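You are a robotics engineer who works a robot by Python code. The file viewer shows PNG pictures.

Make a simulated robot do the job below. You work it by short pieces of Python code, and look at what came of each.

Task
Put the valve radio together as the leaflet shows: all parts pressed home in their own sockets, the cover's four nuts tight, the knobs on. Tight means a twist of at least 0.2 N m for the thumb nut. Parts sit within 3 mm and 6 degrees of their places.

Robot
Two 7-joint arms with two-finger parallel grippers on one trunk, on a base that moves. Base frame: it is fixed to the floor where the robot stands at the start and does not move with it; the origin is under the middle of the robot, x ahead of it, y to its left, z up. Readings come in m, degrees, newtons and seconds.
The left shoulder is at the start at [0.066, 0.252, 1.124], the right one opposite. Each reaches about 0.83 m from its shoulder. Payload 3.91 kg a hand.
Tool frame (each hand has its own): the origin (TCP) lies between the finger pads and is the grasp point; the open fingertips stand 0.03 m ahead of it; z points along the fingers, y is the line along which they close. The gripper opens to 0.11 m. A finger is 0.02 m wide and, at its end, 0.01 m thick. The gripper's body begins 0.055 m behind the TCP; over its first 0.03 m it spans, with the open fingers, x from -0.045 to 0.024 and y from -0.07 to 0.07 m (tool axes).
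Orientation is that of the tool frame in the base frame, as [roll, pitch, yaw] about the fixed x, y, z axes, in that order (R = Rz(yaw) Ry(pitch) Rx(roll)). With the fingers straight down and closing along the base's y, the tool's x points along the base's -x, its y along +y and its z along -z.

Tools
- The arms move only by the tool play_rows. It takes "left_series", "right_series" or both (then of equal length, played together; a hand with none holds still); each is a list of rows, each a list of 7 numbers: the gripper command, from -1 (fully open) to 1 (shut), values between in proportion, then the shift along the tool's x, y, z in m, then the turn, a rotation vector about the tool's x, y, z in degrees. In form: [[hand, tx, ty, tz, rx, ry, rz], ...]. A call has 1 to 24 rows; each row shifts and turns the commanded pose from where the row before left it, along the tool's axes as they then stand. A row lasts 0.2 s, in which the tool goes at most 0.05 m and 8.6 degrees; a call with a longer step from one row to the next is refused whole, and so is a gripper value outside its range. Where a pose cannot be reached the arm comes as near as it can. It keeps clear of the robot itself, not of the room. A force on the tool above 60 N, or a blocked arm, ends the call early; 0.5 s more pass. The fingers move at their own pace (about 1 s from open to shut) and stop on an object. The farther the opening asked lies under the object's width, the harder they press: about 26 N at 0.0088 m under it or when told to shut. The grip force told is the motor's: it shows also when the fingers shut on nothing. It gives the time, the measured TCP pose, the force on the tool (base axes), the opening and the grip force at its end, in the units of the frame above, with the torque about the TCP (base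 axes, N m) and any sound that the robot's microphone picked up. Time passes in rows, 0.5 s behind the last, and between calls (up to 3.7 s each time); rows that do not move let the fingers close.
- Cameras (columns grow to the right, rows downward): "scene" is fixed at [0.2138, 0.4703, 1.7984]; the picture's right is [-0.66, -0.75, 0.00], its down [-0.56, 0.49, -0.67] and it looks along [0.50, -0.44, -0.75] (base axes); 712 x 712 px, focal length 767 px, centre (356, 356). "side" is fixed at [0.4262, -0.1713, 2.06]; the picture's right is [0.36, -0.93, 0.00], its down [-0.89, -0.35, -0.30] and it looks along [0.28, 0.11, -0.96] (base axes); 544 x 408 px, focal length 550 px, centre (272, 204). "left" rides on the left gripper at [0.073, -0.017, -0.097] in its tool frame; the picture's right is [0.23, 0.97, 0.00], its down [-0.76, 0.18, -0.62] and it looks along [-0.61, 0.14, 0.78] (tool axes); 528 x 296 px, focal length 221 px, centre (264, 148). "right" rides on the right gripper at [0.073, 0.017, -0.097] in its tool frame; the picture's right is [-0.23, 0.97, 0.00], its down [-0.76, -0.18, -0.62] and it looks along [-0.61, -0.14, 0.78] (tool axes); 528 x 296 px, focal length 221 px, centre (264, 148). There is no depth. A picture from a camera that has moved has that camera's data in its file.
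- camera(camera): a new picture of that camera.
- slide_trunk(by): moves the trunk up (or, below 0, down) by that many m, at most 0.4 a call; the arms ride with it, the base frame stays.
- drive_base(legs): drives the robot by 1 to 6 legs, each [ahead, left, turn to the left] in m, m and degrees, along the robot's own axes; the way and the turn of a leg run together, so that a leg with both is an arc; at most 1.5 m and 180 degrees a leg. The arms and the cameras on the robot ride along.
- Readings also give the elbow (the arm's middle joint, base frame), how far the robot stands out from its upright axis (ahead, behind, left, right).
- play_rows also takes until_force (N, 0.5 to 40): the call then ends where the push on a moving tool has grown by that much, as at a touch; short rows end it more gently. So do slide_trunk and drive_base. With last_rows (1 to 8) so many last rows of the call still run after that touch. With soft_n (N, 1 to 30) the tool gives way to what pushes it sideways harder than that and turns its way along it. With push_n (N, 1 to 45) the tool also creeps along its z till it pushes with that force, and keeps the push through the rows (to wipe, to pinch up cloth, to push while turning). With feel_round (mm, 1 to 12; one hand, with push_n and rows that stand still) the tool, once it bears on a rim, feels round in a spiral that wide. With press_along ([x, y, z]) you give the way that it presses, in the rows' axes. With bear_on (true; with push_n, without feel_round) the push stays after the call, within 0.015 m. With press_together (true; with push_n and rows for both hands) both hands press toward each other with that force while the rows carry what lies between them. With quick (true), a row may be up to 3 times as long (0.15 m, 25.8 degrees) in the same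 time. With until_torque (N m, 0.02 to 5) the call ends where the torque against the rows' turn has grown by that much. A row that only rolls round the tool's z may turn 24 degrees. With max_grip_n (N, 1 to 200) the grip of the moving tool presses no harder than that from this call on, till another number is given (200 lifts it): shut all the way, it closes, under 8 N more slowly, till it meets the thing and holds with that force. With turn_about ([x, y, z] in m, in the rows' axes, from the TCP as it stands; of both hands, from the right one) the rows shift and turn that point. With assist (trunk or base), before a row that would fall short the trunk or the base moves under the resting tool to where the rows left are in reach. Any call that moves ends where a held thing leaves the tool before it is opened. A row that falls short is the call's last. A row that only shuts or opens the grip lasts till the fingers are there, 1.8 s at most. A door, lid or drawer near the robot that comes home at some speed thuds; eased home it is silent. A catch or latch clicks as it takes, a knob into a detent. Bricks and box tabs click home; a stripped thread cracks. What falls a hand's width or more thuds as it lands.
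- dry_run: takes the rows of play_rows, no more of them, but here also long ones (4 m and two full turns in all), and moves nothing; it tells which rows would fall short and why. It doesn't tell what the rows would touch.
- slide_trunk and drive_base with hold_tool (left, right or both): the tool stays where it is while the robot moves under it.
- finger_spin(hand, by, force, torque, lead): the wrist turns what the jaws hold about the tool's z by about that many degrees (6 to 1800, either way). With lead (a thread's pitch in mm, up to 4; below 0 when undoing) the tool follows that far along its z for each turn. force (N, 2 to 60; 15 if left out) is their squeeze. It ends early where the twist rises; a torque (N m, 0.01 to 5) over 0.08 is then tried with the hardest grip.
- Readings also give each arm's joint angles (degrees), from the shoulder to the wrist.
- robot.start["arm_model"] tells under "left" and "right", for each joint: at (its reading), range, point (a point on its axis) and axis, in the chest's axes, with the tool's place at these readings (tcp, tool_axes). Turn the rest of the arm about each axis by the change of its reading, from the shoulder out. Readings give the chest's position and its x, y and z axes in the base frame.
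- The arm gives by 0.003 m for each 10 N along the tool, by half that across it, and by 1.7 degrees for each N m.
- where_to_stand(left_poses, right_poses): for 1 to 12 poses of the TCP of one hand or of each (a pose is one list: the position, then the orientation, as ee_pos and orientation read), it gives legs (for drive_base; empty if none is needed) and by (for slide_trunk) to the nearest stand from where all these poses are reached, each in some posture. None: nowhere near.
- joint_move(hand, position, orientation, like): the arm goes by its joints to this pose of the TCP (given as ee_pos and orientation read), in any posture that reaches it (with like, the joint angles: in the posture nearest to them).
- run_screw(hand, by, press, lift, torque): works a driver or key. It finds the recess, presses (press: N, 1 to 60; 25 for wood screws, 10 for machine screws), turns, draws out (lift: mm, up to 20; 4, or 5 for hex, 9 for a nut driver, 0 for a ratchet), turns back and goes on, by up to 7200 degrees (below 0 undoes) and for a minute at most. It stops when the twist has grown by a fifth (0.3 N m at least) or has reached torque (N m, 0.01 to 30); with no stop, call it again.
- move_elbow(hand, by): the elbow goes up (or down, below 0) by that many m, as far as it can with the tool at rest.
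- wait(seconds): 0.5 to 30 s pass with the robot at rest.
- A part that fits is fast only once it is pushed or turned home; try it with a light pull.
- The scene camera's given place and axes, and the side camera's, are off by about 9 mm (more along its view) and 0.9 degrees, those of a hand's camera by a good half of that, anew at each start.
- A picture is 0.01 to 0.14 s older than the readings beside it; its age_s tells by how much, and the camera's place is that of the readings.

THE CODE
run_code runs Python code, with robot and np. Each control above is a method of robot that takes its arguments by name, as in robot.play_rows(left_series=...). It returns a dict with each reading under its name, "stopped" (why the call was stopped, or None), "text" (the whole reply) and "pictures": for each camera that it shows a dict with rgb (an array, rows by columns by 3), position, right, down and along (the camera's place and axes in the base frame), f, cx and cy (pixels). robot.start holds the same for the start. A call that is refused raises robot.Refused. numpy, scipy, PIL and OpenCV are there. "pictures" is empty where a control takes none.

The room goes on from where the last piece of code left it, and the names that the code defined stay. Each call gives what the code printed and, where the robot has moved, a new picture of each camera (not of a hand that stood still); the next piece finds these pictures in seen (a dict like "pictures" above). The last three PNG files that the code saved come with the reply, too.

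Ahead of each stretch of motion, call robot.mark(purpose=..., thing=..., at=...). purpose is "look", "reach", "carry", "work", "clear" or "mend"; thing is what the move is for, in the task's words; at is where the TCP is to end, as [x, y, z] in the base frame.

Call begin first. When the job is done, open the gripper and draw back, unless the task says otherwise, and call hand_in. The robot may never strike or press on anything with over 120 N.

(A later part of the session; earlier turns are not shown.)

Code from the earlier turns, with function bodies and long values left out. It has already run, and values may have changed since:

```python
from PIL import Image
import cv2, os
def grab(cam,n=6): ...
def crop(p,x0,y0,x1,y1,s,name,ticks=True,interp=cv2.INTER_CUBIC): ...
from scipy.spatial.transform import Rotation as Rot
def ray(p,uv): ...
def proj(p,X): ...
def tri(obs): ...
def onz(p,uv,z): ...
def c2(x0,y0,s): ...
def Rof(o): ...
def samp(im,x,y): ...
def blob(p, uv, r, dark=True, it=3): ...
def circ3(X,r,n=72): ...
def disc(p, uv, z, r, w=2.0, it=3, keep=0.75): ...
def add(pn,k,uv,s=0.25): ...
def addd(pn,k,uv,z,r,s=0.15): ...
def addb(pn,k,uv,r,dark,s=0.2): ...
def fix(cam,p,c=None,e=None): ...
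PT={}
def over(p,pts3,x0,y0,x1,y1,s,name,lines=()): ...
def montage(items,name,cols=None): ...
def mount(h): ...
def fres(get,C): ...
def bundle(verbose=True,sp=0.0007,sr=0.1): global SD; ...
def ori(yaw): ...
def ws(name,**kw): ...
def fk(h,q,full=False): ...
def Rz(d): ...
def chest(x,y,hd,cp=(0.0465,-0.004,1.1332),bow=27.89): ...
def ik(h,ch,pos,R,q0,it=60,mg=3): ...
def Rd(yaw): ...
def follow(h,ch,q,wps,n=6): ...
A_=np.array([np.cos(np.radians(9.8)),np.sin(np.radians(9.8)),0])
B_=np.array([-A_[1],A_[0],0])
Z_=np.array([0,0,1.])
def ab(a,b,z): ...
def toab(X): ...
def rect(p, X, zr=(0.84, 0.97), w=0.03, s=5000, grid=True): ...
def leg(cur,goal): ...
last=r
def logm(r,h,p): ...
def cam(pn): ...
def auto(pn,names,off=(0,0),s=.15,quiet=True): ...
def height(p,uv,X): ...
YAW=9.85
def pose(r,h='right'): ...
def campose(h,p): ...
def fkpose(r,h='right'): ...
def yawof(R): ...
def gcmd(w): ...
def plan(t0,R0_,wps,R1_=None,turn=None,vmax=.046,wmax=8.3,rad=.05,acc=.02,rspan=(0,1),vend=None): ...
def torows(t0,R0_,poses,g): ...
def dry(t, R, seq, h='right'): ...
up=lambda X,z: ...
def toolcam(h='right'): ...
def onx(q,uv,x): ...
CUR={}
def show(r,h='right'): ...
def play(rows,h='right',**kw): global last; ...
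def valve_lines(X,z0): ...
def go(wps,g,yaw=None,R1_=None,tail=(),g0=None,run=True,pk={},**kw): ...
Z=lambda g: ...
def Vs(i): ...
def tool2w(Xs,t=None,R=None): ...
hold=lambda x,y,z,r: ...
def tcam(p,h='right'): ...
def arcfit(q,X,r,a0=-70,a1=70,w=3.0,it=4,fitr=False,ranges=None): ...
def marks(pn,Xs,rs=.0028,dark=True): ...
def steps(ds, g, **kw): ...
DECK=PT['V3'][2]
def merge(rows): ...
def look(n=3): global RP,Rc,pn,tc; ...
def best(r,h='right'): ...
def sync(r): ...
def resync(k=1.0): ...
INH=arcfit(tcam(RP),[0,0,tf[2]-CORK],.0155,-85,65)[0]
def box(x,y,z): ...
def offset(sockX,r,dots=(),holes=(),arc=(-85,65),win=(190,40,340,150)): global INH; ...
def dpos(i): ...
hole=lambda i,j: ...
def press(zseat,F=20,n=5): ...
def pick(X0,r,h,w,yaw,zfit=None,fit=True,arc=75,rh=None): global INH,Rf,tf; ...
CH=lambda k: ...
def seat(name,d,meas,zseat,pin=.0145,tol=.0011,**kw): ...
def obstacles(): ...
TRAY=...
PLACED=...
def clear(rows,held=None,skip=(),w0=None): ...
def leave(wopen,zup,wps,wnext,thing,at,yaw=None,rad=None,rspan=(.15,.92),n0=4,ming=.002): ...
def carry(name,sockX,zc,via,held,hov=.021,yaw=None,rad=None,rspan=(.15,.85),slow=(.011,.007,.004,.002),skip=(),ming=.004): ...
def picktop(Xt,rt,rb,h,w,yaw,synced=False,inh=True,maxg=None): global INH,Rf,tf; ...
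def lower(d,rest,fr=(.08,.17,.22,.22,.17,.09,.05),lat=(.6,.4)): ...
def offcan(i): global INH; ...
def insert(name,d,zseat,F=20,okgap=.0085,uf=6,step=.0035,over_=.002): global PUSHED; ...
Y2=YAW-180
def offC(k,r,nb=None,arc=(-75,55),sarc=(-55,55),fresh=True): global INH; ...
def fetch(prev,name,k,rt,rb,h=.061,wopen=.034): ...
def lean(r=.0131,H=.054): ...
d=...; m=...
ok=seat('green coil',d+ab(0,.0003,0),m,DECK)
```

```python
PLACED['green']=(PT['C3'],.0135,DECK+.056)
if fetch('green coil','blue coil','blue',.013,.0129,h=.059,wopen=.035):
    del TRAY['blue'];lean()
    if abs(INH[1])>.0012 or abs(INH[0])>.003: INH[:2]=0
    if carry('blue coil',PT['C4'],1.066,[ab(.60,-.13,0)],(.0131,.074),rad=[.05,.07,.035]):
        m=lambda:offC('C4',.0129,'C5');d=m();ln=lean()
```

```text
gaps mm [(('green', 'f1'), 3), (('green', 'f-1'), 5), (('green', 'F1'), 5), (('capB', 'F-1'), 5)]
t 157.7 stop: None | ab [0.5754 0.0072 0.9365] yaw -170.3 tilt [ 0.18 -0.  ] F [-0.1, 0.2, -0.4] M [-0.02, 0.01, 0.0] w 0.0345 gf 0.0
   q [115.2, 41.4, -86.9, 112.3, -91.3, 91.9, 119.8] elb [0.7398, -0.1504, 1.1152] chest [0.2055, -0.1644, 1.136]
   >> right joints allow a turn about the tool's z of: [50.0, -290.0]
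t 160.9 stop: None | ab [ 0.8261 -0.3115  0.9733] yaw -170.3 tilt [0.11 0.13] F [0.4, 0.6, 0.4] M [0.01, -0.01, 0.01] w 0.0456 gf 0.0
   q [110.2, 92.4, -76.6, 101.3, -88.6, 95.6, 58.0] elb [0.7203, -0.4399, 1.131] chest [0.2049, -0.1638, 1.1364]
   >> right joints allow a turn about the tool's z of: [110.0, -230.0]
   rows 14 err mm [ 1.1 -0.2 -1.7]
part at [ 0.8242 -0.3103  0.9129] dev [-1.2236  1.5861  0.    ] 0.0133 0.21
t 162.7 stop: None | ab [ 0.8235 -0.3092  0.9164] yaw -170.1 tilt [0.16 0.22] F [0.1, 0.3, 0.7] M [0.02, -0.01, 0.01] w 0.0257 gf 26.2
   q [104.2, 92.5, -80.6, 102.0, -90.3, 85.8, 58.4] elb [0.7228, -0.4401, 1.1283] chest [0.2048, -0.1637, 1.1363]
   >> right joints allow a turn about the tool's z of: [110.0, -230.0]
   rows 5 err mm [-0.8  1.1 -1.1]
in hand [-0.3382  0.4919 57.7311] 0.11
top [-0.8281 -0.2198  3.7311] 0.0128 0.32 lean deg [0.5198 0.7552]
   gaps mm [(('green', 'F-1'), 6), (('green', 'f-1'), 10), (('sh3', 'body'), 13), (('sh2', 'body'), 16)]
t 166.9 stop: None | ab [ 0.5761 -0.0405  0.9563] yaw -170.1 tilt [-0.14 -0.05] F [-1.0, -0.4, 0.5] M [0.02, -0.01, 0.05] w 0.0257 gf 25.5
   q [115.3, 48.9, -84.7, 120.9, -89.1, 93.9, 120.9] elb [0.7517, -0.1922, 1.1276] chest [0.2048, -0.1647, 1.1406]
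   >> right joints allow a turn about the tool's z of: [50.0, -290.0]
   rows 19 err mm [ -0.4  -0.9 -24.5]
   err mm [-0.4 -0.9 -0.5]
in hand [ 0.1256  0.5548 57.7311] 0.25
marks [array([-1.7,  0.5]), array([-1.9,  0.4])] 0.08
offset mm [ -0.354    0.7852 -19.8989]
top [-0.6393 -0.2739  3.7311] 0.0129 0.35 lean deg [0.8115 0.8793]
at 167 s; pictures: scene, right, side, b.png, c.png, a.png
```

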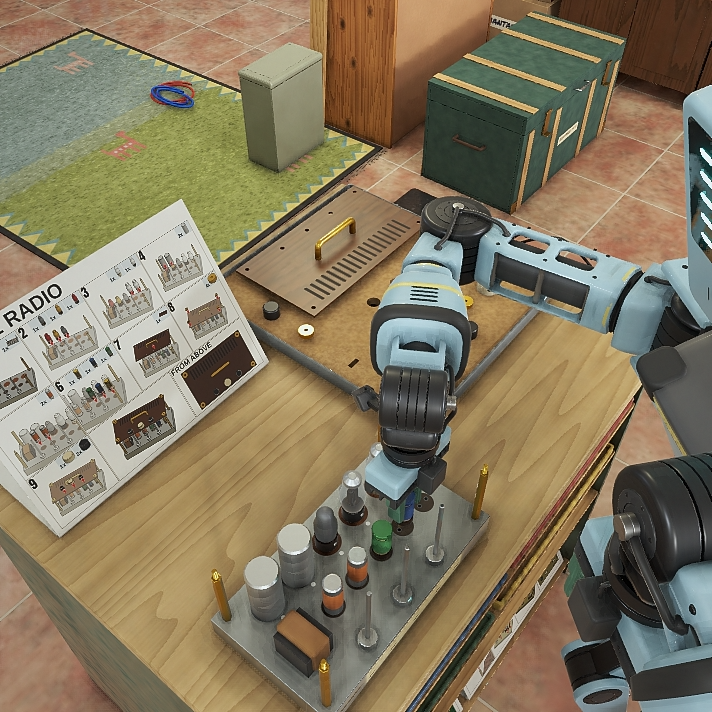

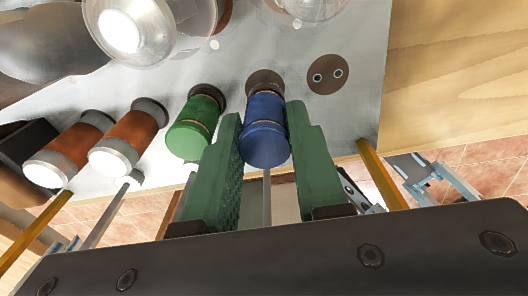

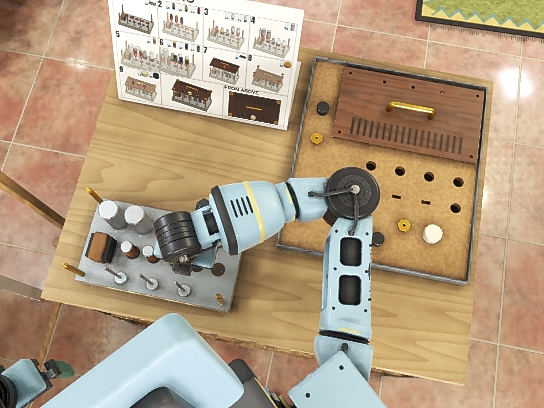

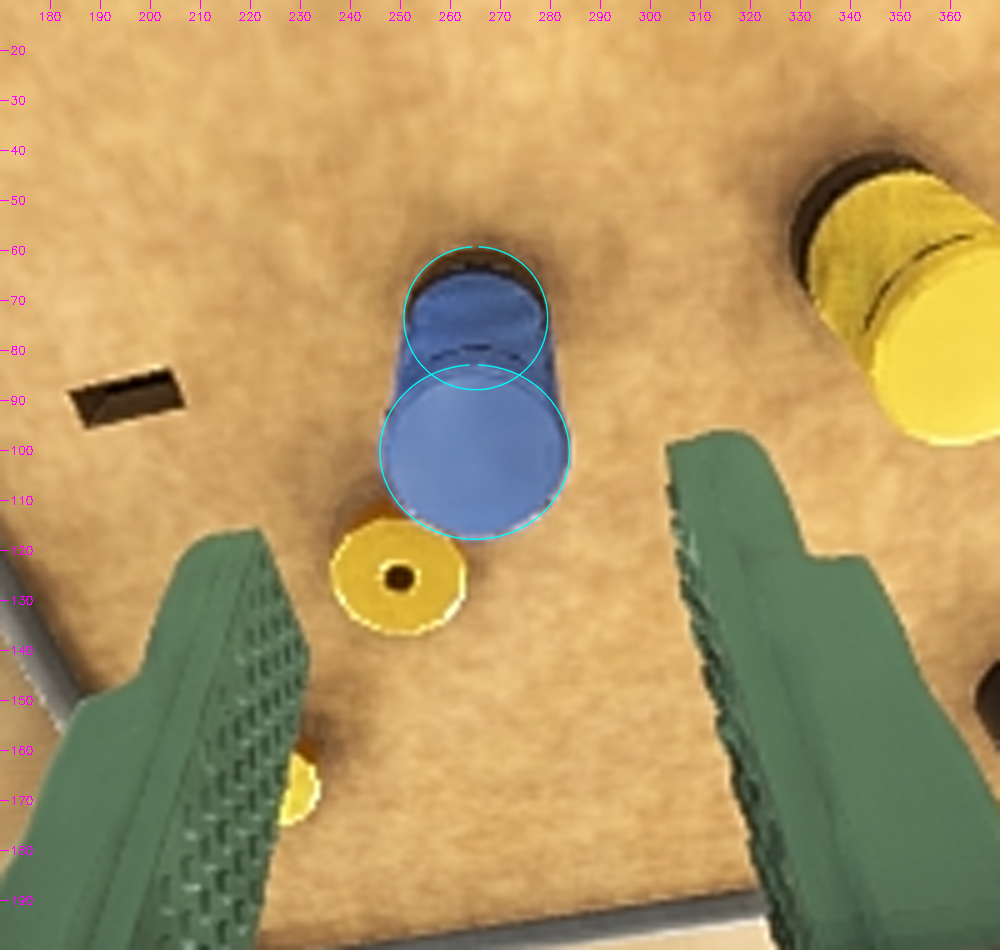

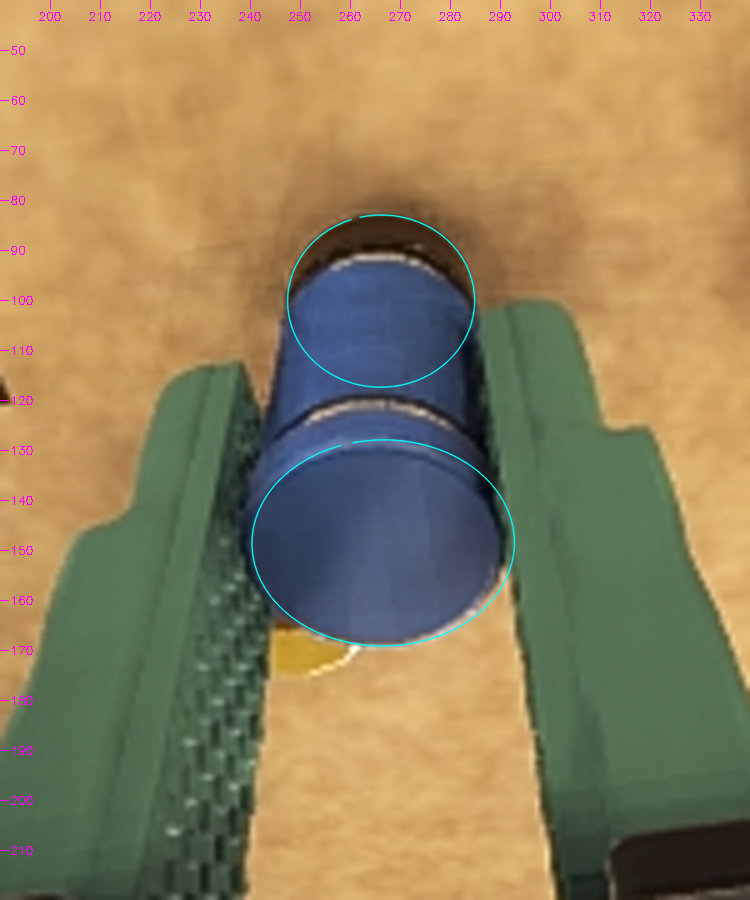

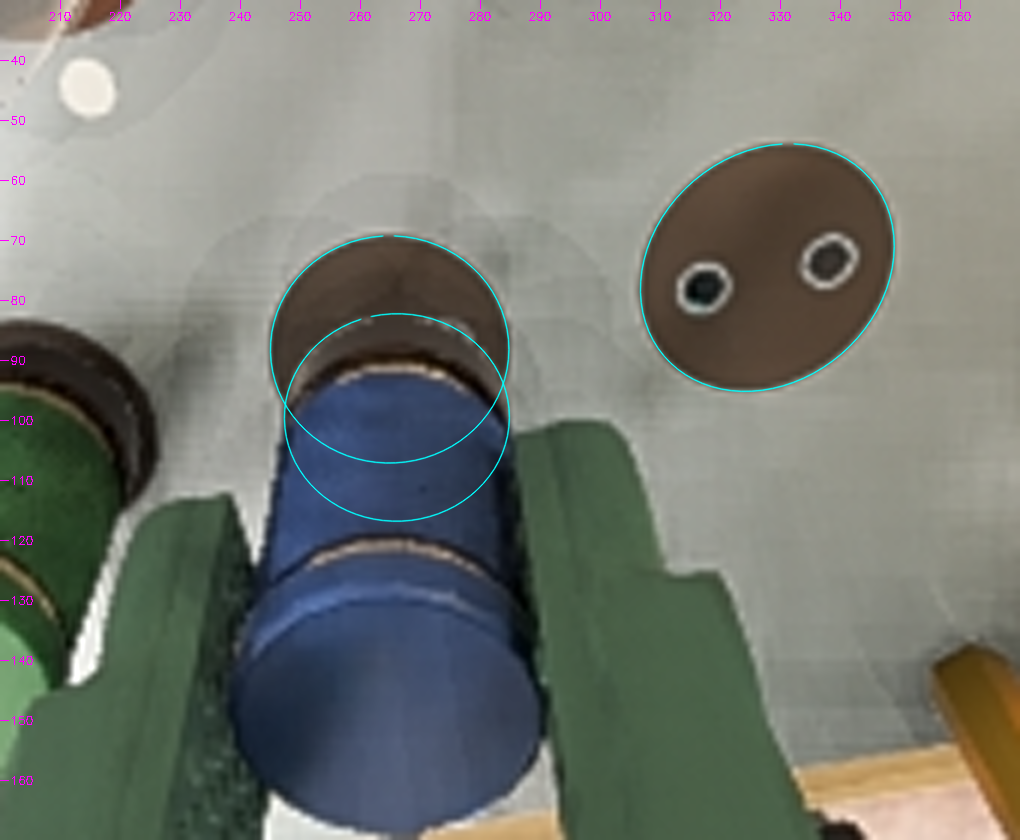

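```python
ok=seat('blue coil',d+ab(.0004,.0002,0),m,DECK,over_=.003);print(ok)
if ok:
    PLACED['blue']=(PT['C4'],.0135,DECK+.056)
    tf,Rf=look();montage([(RP,180,50,340,180,6)],'d.png')
    if fetch('blue coil','yellow coil','yellow',.013,.0129,h=.059,wopen=.034):
        del TRAY['yellow'];lean();I0=INH.copy()
        if abs(INH[1])>.0012 or abs(INH[0])>.003: INH[:2]=0
        if carry('yellow coil',PT['C5'],1.066,[ab(.60,-.16,0)],(.0131,.074),rad=[.05,.06,.035]):
            m=lambda:offC('C5',.0129,None);d=m();ln=lean()
```

```text
t 169.2 stop: stopped in row 7 (right hand): the force on the tool changed by as much as was asked; the commanded pose now lies on the row's line, as far along as the tool got | ab [ 0.5748 -0.0399  0.9375] yaw -170.1 tilt [ 0.25 -0.08] F [1.5, -2.5, -0.1] M [0.13, 0.02, 0.03] w 0.0257 gf 26.3
   q [115.6, 49.1, -87.4, 121.3, -90.7, 91.4, 121.1] elb [0.7551, -0.1948, 1.1188] chest [0.2043, -0.1639, 1.1363]
   >> right joints allow a turn about the tool's z of: [50.0, -290.0]
   >> heard: snap
   >> stopped in row 7 (right hand): the force on the tool changed by as much as was asked; the commanded pose now lies on the row's line, as far along as the tool got
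gap mm 1.8
True
   gaps mm [(('blue', 'f1'), 3), (('blue', 'f-1'), 4), (('green', 'F-1'), 4), (('blue', 'F1'), 5)]
t 170.0 stop: None | ab [ 0.5753 -0.0395  0.9375] yaw -170.1 tilt [ 0.24 -0.08] F [-0.8, -0.5, -1.0] M [0.03, 0.0, 0.04] w 0.0337 gf 0.0
   q [115.6, 49.1, -87.4, 121.2, -90.7, 91.4, 121.0] elb [0.7551, -0.1948, 1.1188] chest [0.2043, -0.1637, 1.1363]
   >> right joints allow a turn about the tool's z of: [50.0, -290.0]
t 173.3 stop: None | ab [ 0.827  -0.3799  0.9756] yaw -170.0 tilt [-0.19 -0.07] F [0.2, 0.0, 0.5] M [-0.04, 0.0, -0.01] w 0.0456 gf 0.1
   q [114.1, 100.8, -79.0, 100.9, -88.0, 96.9, 49.1] elb [0.6979, -0.481, 1.1281] chest [0.2058, -0.1624, 1.1292]
   >> right joints allow a turn about the tool's z of: [120.0, -220.0]
   rows 14 err mm [ 2.3 -0.2  0.6]
part at [ 0.8247 -0.3787  0.9128] dev [0.6937 1.1865 0.    ] 0.0134 0.24
t 175.2 stop: None | ab [ 0.823  -0.3772  0.9166] yaw -170.0 tilt [-0.22 -0.11] F [-0.2, -0.2, -0.8] M [-0.01, 0.01, 0.0] w 0.0258 gf 26.7
   q [108.8, 101.5, -84.8, 102.5, -89.1, 86.0, 49.9] elb [0.6965, -0.4827, 1.1318] chest [0.2058, -0.1624, 1.1292]
   >> right joints allow a turn about the tool's z of: [120.0, -220.0]
   rows 5 err mm [-1.6  1.5 -0.9]
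in hand [ 1.308   0.3692 57.9416] 0.09
top [ 0.9545 -0.5163  3.9416] 0.0124 0.16 lean deg [0.3751 0.9395]
   gaps mm [(('blue', 'F-1'), 6), (('blue', 'f-1'), 11), (('sh3', 'body'), 11), (('postNR', 'body'), 16)]
t 179.4 stop: None | ab [ 0.5728 -0.0862  0.9555] yaw -170.0 tilt [-0.    0.17] F [0.3, 0.5, -0.1] M [0.01, 0.01, 0.01] w 0.0258 gf 25.8
   q [114.3, 56.3, -81.6, 129.5, -88.2, 95.5, 122.0] elb [0.7627, -0.2357, 1.1148] chest [0.2043, -0.1644, 1.1341]
   >> right joints allow a turn about the tool's z of: [50.0, -290.0]
   rows 19 err mm [ -2.2   0.6 -25.5]
   err mm [-2.2  0.6 -1.5]
in hand [ 1.7305  0.3111 57.9416] 0.22
marks [array([-1.3,  0. ])] 0.08
offset mm [  0.5881  -0.7922 -19.1028]
top [ 0.8486 -0.4882  3.9416] 0.0125 0.16 lean deg [0.9357 0.8481]
at 179 s; pictures: scene, right, side, b.png, c.png, a.png
```

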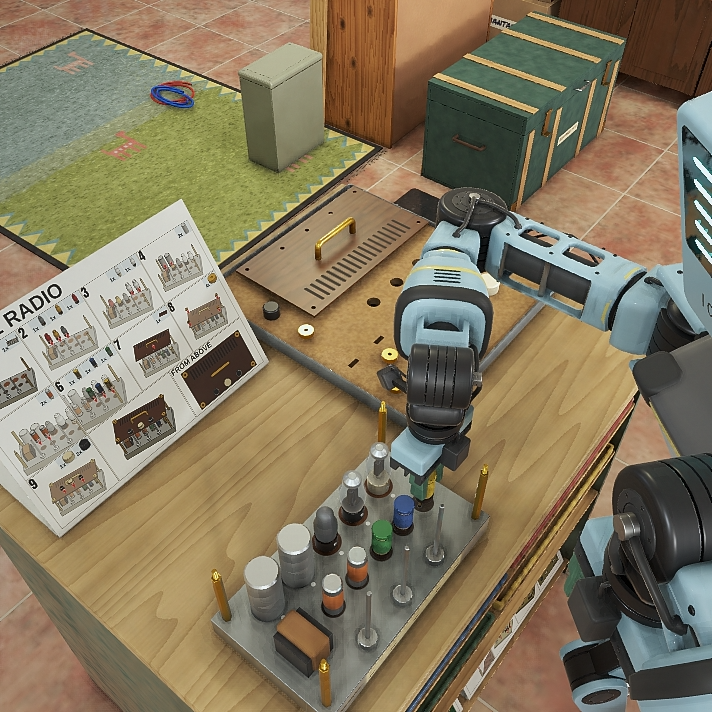

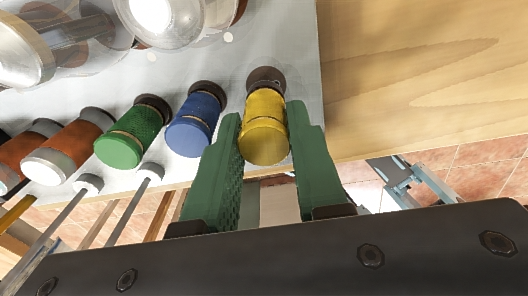

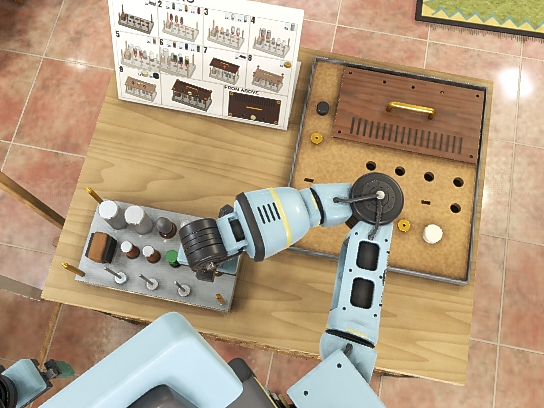

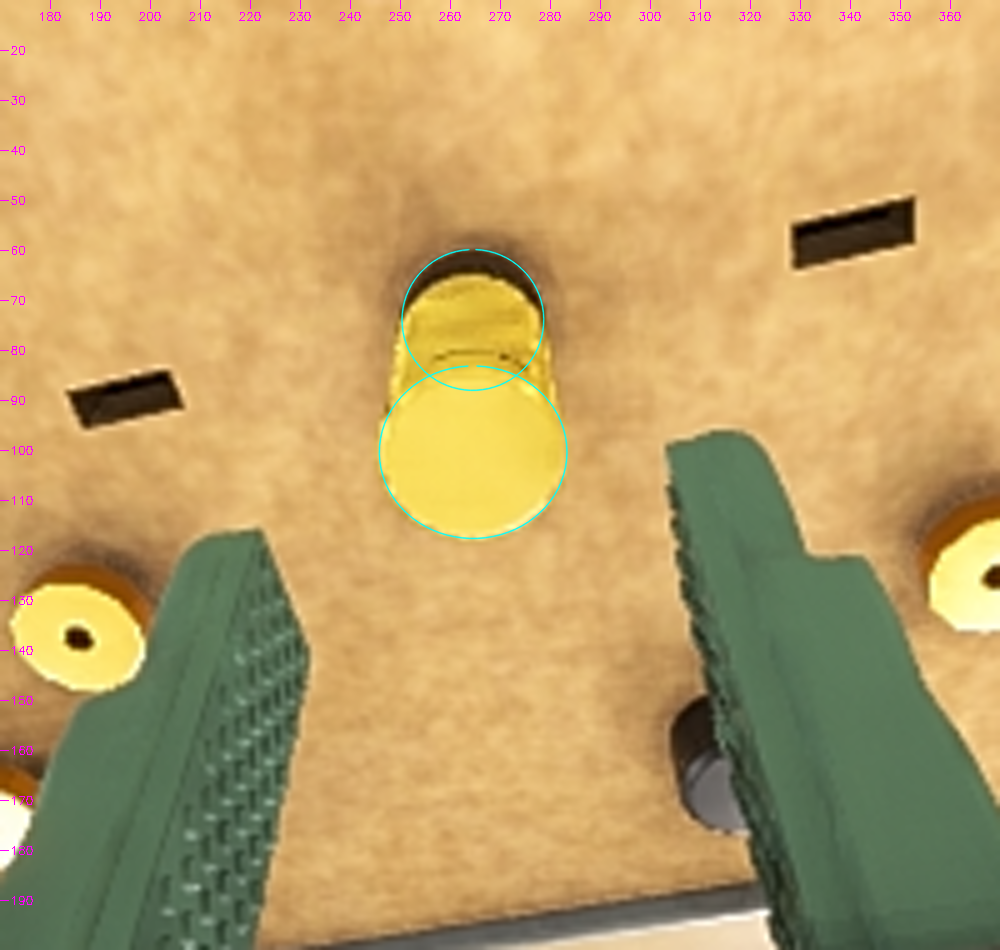

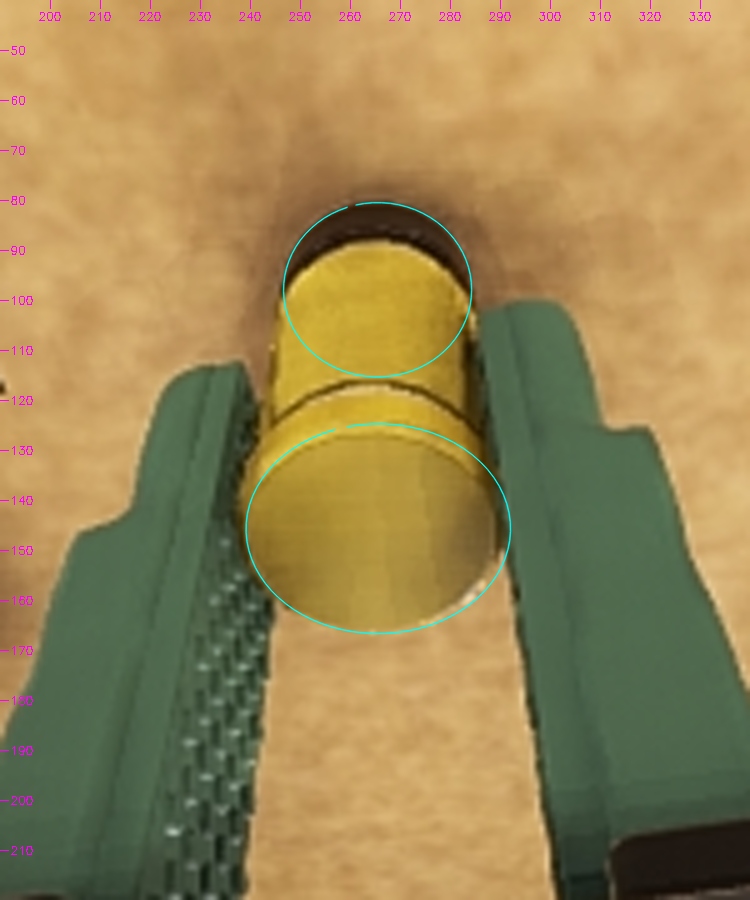

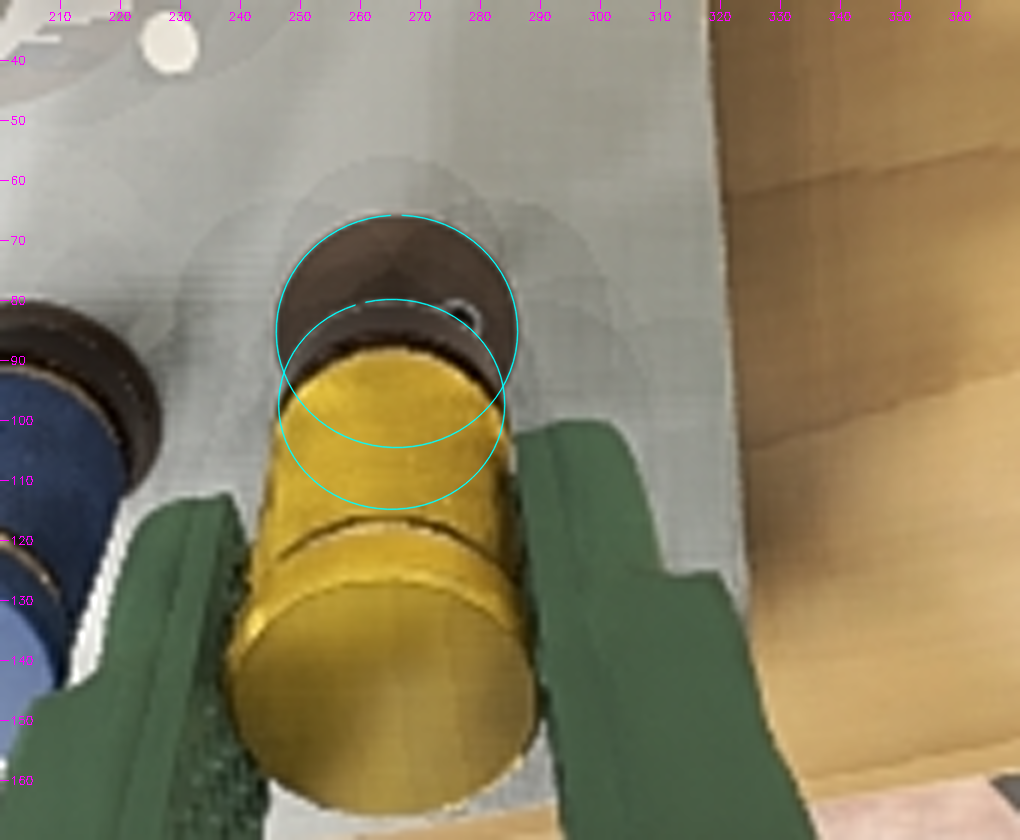

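```python
ok=insert('yellow coil',d+ab(.0003,.0003,0),DECK,over_=.003);print(ok)
PLACED['yellow']=(PT['C5'],.0135,DECK+.056)
tf,Rf=look();Sx=fix('scene',grab('scene',6))
for k,h in (('C1',.0588),('C2',.0588),('C3',.0543),('C4',.0543)):
    X=up(PT[k],DECK+h);c,rr,e=disc(Sx,proj(Sx,X),X[2],.0125);print(k,'top above plan mm',round((height(Sx,c,X)-X[2])*1e3,1),np.round(c-proj(Sx,X),2),round(rr,4))
montage([(RP,130,50,340,180,5),(Sx,300,460,460,630,5)],'b.png')
```

```text
t 181.5 stop: stopped in row 7 (right hand): the force on the tool changed by as much as was asked; the commanded pose now lies on the row's line, as far along as the tool got | ab [ 0.5734 -0.0877  0.9381] yaw -170.0 tilt [0.19 0.15] F [0.9, -1.0, 1.3] M [0.11, 0.05, 0.03] w 0.0258 gf 25.6
   q [112.0, 56.8, -82.5, 129.8, -91.0, 93.9, 121.6] elb [0.7624, -0.2392, 1.1095] chest [0.2042, -0.1645, 1.1341]
   >> right joints allow a turn about the tool's z of: [50.0, -290.0]
   >> heard: snap
   >> stopped in row 7 (right hand): the force on the tool changed by as much as was asked; the commanded pose now lies on the row's line, as far along as the tool got
gap mm 2.2
t 182.7 stop: None | ab [ 0.5739 -0.0875  0.9377] yaw -170.2 tilt [0.22 0.3 ] F [1.2, -3.4, 20.9] M [-0.09, 0.0, -0.02] w 0.0258 gf 26.5
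   q [111.8, 56.7, -82.4, 129.7, -91.3, 94.0, 121.6] elb [0.7612, -0.237, 1.1049] chest [0.2046, -0.1647, 1.1335]
   >> right joints allow a turn about the tool's z of: [50.0, -290.0]
gap mm 1.8
False
C1 top above plan mm 0.9 [ 0.01 -0.35] 0.012
C2 top above plan mm 2.7 [ 0.01 -1.09] 0.0107
C3 top above plan mm 0.5 [-0.2  -0.23] 0.0132
C4 top above plan mm 0.2 [-0.15 -0.11] 0.0134
at 183 s; pictures: scene, right, side
```

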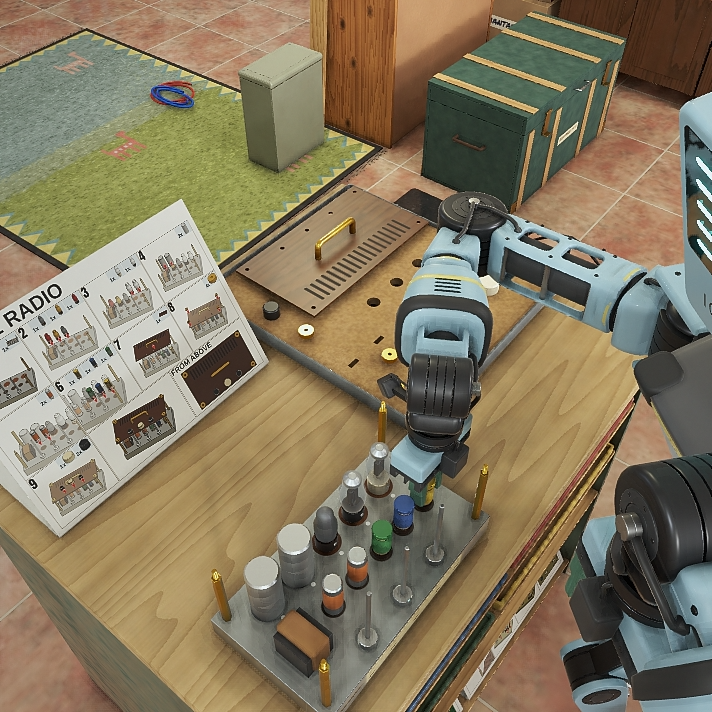

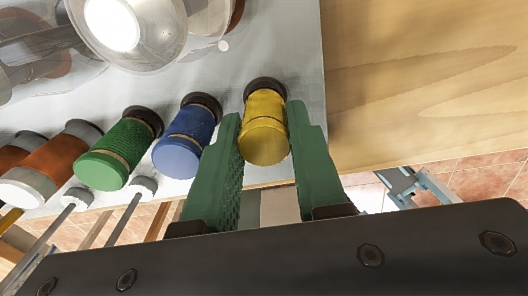

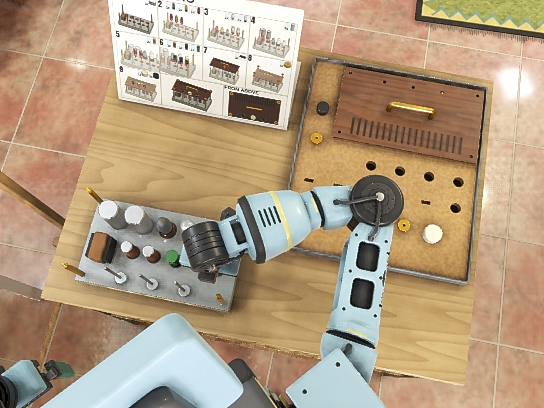

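```python
L=[]
for k,h,r in (('C1',.0588,.0125),('C2',.0588,.0125),('C3',.0543,.013),('C4',.0543,.013)): L+=[circ3(up(PT[k],DECK+h),r),circ3(up(PT[k],DECK),r)[30:70]]
over(Sx,[],310,485,430,625,9,'a.png',L)
crop(Sx,235,440,450,640,6,'c.png')
print(os.listdir('.'))
```

```text
['now.json', '.link', '.new', 'a.png', '.mark', 'c.png', '.shown', 'd.png', 'printed.txt', 'pics', 'b.png']
at 183 s; pictures: a.png, c.png
```

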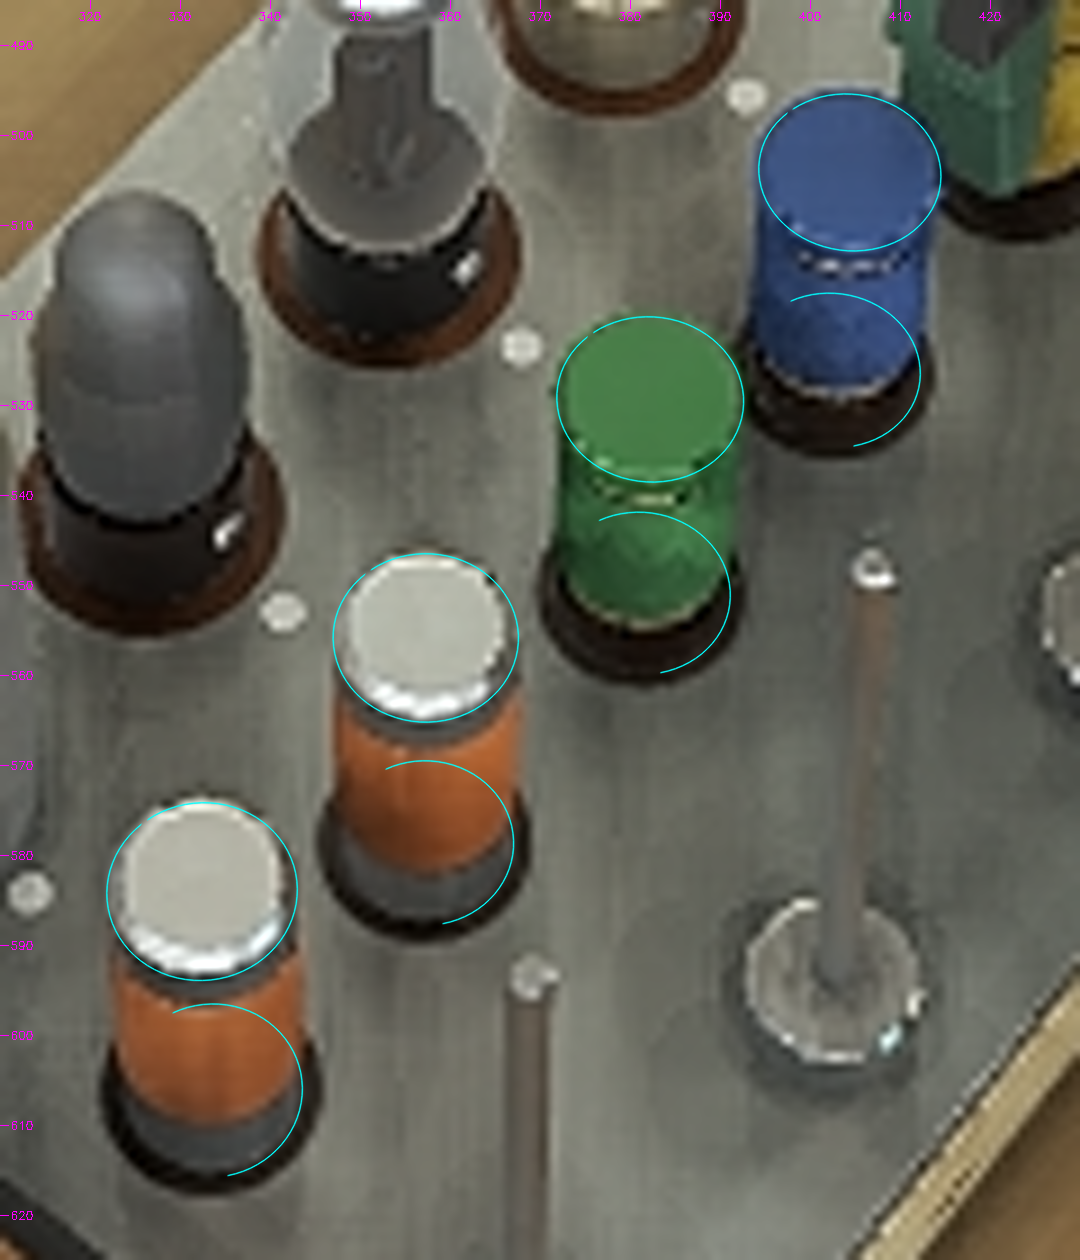

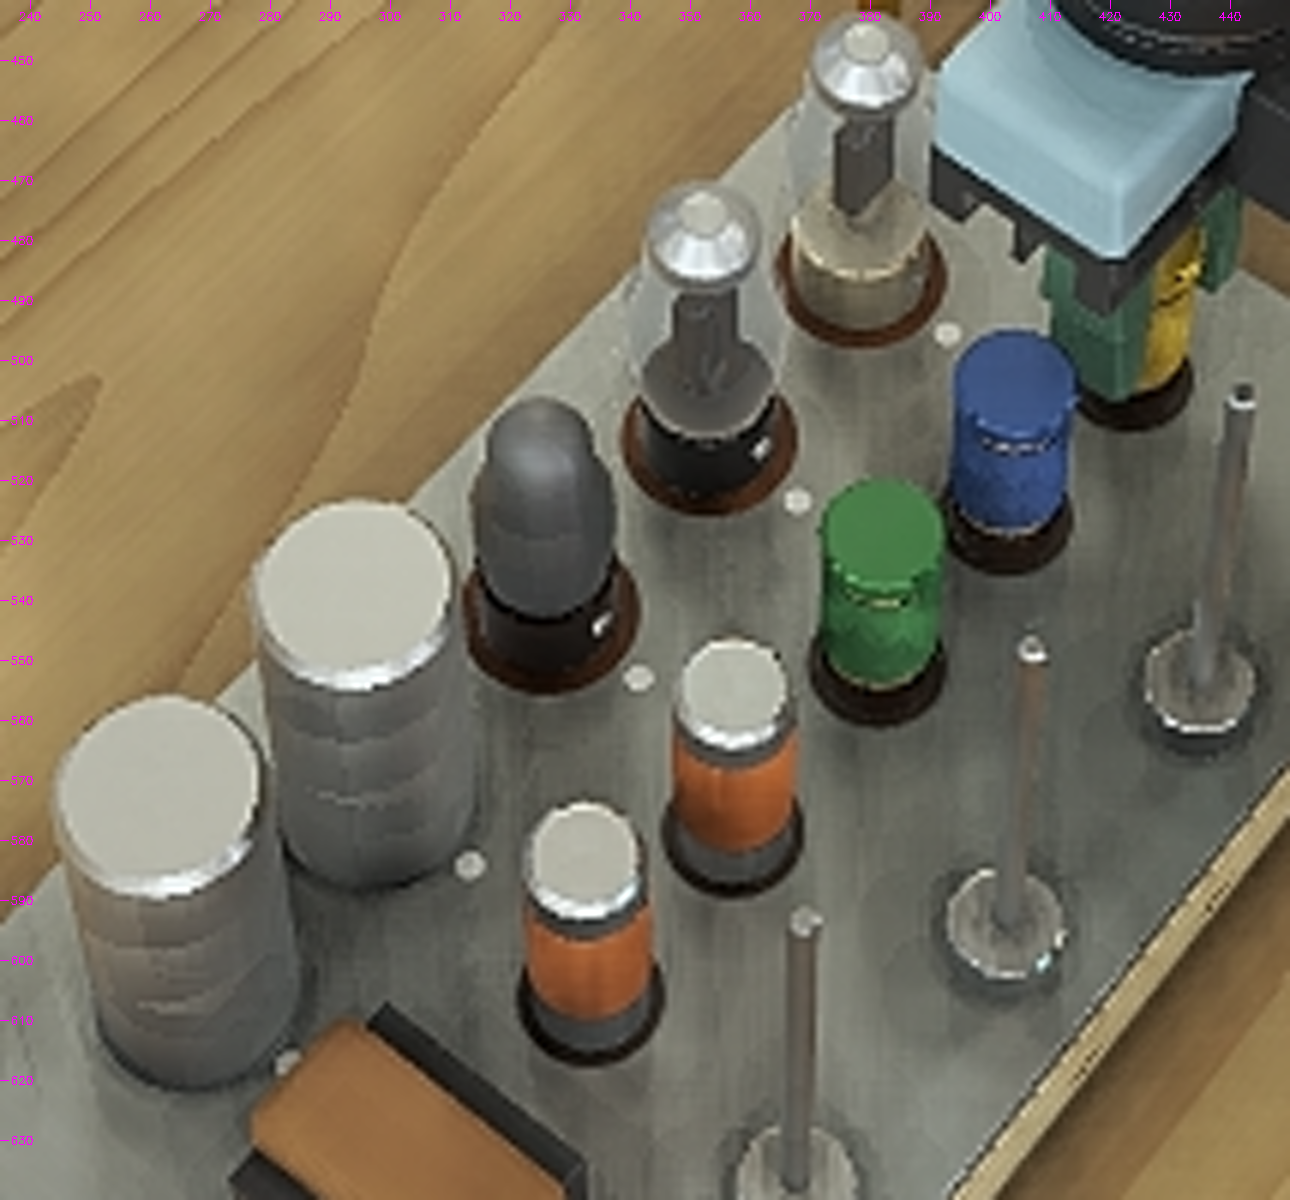

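```python
for k in ('hFL','hFR','hNL','hNR','hk1','hk2','hk3','postFL','postFR','postNL','postNR','sh1','sh2','sh3','blackA','blackB','cream','nutA','nutB','nutC','nutD'): print(k,toab(PT[k]))
CC=np.mean([PT[k] for k in('hFL','hFR','hNL','hNR')],0);print(toab(CC))
def handle(C,h=.03,L=.045,r=.006):
    return [[C+s*L*B_,C+s*L*B_+h*Z_] for s in(1,-1)]+[[C+L*B_+h*Z_+o,C-L*B_+h*Z_+o] for o in(0*A_,)]
over(cam('S0'),[],300,205,370,270,10,'a.png',handle(CC));a=np.array(Image.open('a.png'))
over(cam('D0'),[],375,85,445,135,10,'a.png',handle(CC));b=np.array(Image.open('a.png'))
over(cam('R2'),[],390,0,500,110,6,'a.png',handle(CC));c=np.array(Image.open('a.png'))
montage([a,b,c],'a.png')
print(last['robot x, y, heading'])
```

```text
hFL [ 1.1127 -0.2928  0.8707]
hFR [ 1.1124 -0.603   0.8707]
hNL [ 0.9528 -0.2922  0.8707]
hNR [ 0.953  -0.6031  0.8707]
hk1 [ 1.1049 -0.3776  0.8707]
hk2 [ 1.1045 -0.4478  0.8707]
hk3 [ 1.1047 -0.518   0.8707]
postFL [0.6676 0.1963 0.9976]
postFR [ 0.6687 -0.1131  0.9976]
postNL [0.5085 0.1963 0.9976]
postNR [ 0.5084 -0.1131  0.9976]
sh1 [0.5162 0.1114 1.0024]
sh2 [0.5162 0.0418 1.0024]
sh3 [ 0.516  -0.0278  1.0023]
blackA [ 0.7147 -0.4175  0.8767]
blackB [ 1.0067 -0.2437  0.8767]
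cream [ 0.7514 -0.5366  0.8753]
nutA [ 0.7369 -0.2409  0.8713]
nutB [ 0.7832 -0.2866  0.8712]
nutC [ 0.7571 -0.4711  0.8713]
nutD [ 0.9265 -0.2426  0.8713]
[ 1.0328 -0.4478  0.8707]
[0.181, -0.2074, 58.8]
at 183 s; pictures: none, as the robot has not moved
```

View /workdir/runs/start0/a.png

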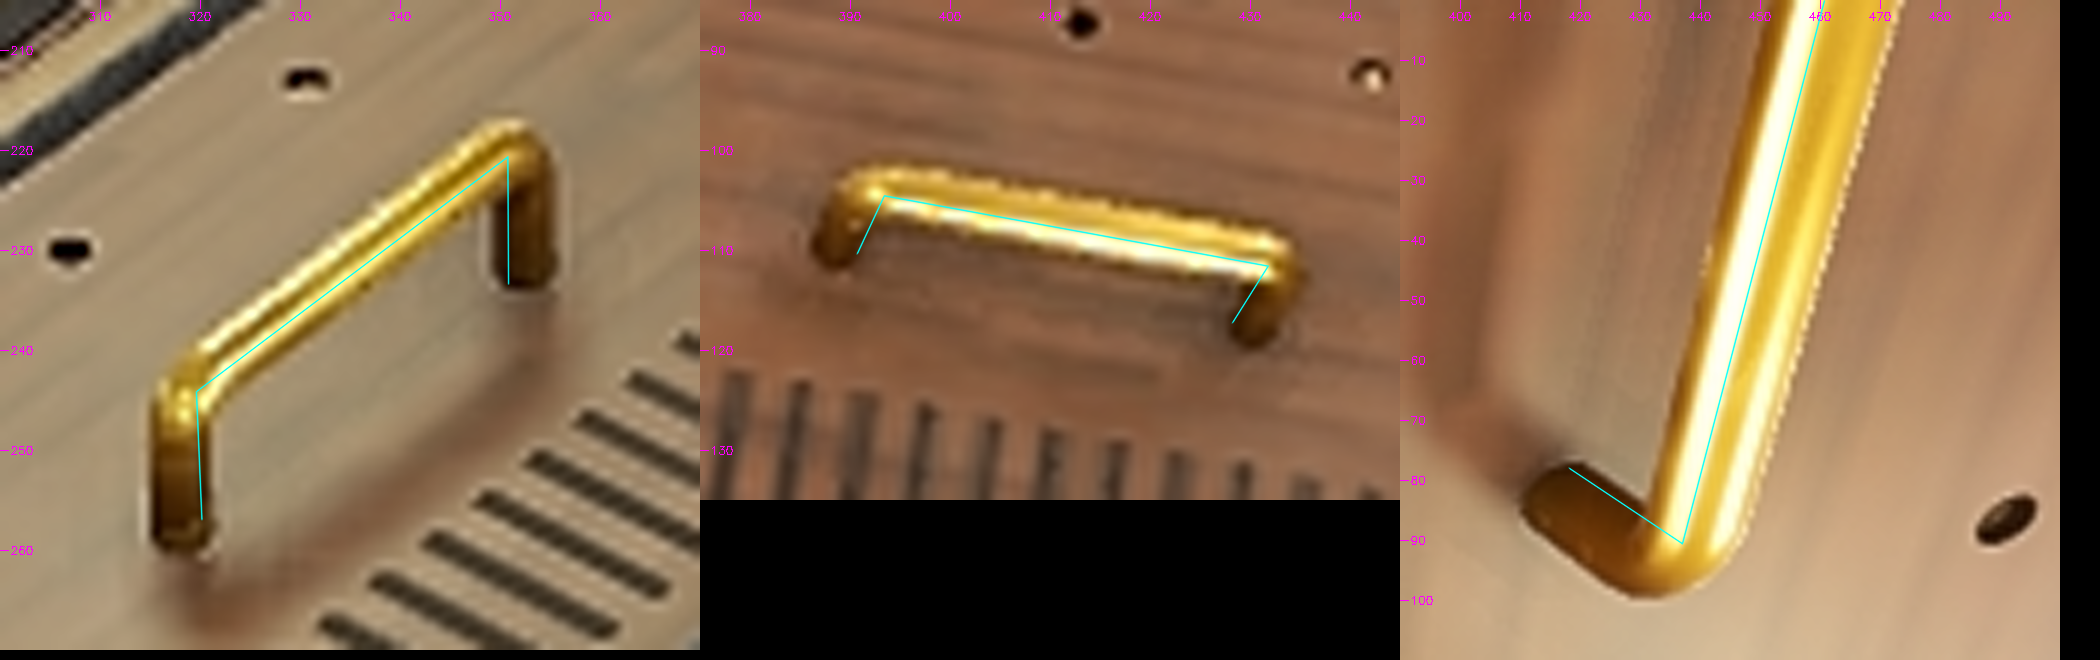

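```python
def dryP(seq):
    # seq: (pos, R) long rows
    return robot.dry_run(right_series=torows(CUR['t'],CUR['R'],[(np.array(p),R) for p,R in seq],0))['text']
tiltB=lambda deg:Rot.from_rotvec(-B_*np.radians(deg)).as_matrix()  # fingers lean toward +a
BAR=CC+[0,0,.031];CH0=np.mean([PT[k] for k in('postFL','postFR','postNL','postNR')],0)
print((tiltB(15)@Rd(YAW-270))[:,2]@A_)
h0=up(CUR['t'],1.05)
for tl in (0,10,14,18,22):
    Rp=tiltB(tl)@Rd(YAW-270);tp=BAR-Rp[:,2]*.016
    print(tl,dryP([(h0,Rd(Y2)),(tp-Rp[:,2]*.06,Rp),(tp,Rp),(tp+[0,0,.06],Rp)]))
for k in ('postFL','postNL','postFR','postNR'):
    print(k,dryP([(h0,Rd(Y2)),(up(PT[k],1.06),Rd(YAW-120)),(up(PT[k],1.015),Rd(YAW-120))]))
print('nutD',dryP([(h0,Rd(Y2)),(up(PT['nutD'],.95),Rd(YAW-120)),(up(PT['nutD'],.89),Rd(YAW-120))]))
print('blackB',dryP([(h0,Rd(Y2)),(up(PT['blackB'],.95),Rd(YAW-120)),(up(PT['blackB'],.89),Rd(YAW-120))]))
```

```text
0.2588190451025206
0 right hand would fall short: row 2, 3, 4 (row 2: the arm is stretched; short by 0.026 m and 4.0 degrees; no clear posture reaches the last pose from here; it does with the base 0.0 m ahead and -0.1 to the left; it does with the tool turned by [5.0, -30.0, 0.0] degrees about the base axes; with assist the robot looks for a place from which the rows are in reach)
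10 every row is in reach
14 every row is in reach
18 every row is in reach
22 every row is in reach
postFL every row is in reach
postNL every row is in reach
postFR every row is in reach
postNR every row is in reach
nutD every row is in reach
blackB every row is in reach
at 183 s; pictures: scene, side
```

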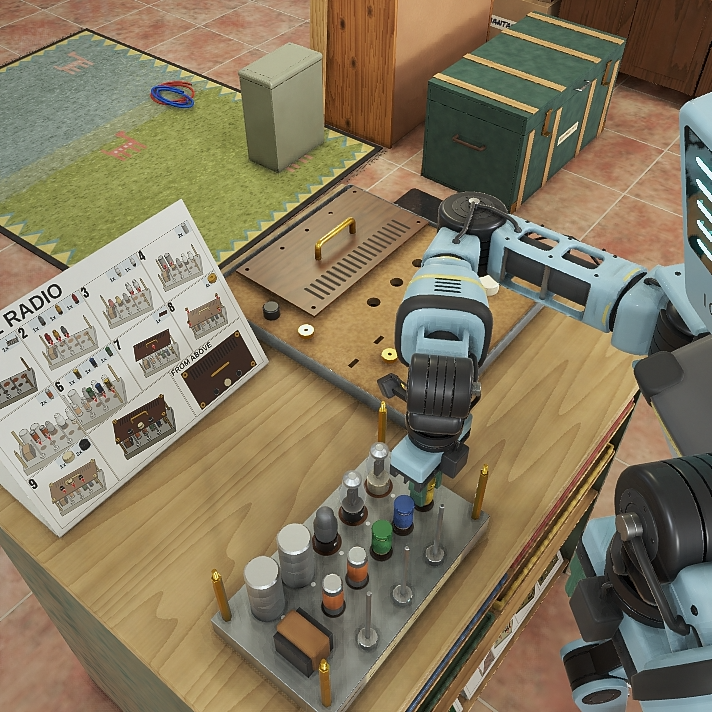

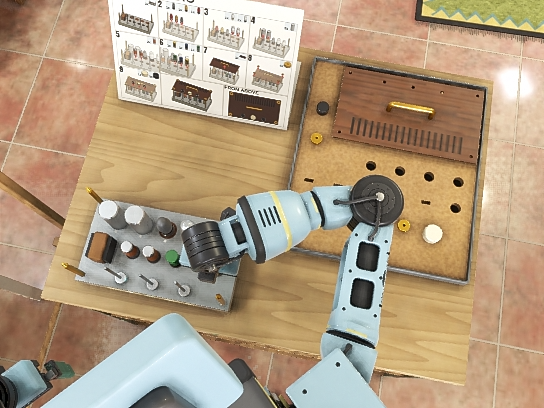

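```python
TL=13;Rp=tiltB(TL)@Rd(YAW-270);tp=BAR-Rp[:,2]*.016
Rq=Rz(180)@Rp;SH=.9815   # post shoulder, to be confirmed by touch
tq=up(CH0,SH+.005+.031)-Rq[:,2]*.016
wps=[tp+[-.01,0,.07],ab(.83,-.35,1.075),up(tq,1.072),tq+[0,0,.03]]
ps=plan(tp,Rp,wps,Rq,turn=180,rad=[.04,.12,.03],rspan=(.08,.85),acc=.014,wmax=7.5);print(len(ps))
seq=[(h0,Rd(Y2)),(tp-Rp[:,2]*.06,Rp),(tp,Rp)]+ps[1::2]+[(tq,Rq)]
print(len(seq),dryP(seq))
tf,Rf=look();CUR['t']=tf-[0,0,.009]
t=CUR['t'].copy();hov=tp-Rp[:,2]*.055
wp=[up(t,1.05),hov-Rp[:,2]*.06,hov];pk=dict(rad=[.03,.06],acc=.018,rspan=(.18,.9))
gf=lambda n:np.r_[[gcmd(.034)]*4,np.linspace(gcmd(.034),gcmd(.04),5),[gcmd(.04)]*n][:n]
rows=go(wp,gf,yaw=YAW-270,R1_=Rp,run=False,pk=pk);d=robot.dry_run(right_series=merge(rows))['text'];print(len(rows),d);g_=clear(rows)
if d.startswith('every') and g_>.002:
    robot.mark(purpose='clear',thing='yellow coil',at=[float(x) for x in up(t,1.05)]);play([Z(gcmd(.034))])
    robot.mark(purpose='reach',thing='cover',at=[float(x) for x in tp]);go(wp,gf,yaw=YAW-270,R1_=Rp,pk=pk)
    tf=resync(.5);q=cam(pn)
    over(q,{k:PT[k] for k in('hFL','hFR','hNL','hNR','hk1','hk2','hk3')},0,0,528,296,3,'a.png',handle(CC,.031,.05))
```

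```text
30
19 every row is in reach
18 every row is in reach
   gaps mm [(('blue', 'F-1'), 2), (('yellow', 'f1'), 3), (('yellow', 'F1'), 3), (('yellow', 'f-1'), 4)]
t 184.1 stop: None | ab [ 0.5738 -0.0878  0.9379] yaw -170.1 tilt [0.12 0.03] F [1.0, -0.6, 0.5] M [0.01, 0.0, -0.01] w 0.0339 gf 0.0
   q [111.8, 56.8, -82.2, 129.8, -91.0, 94.1, 121.6] elb [0.7612, -0.237, 1.1049] chest [0.2049, -0.1643, 1.1333]
   >> right joints allow a turn about the tool's z of: [50.0, -290.0]
t 188.4 stop: None | ab [ 1.0189 -0.4483  0.9715] yaw 99.7 tilt [12.94 -0.05] F [0.0, 1.0, 0.2] M [-0.03, 0.03, 0.0] w 0.0397 gf 0.1
   q [108.5, 80.8, -70.9, 47.7, -101.4, 84.0, 105.3] elb [0.7507, -0.3795, 1.1231] chest [0.2049, -0.164, 1.1379]
   >> right joints allow a turn about the tool's z of: [60.0, -270.0]
   rows 18 err mm [ 2.1 -0.5  0.6]
at 188 s; pictures: scene, right, side, a.png
```

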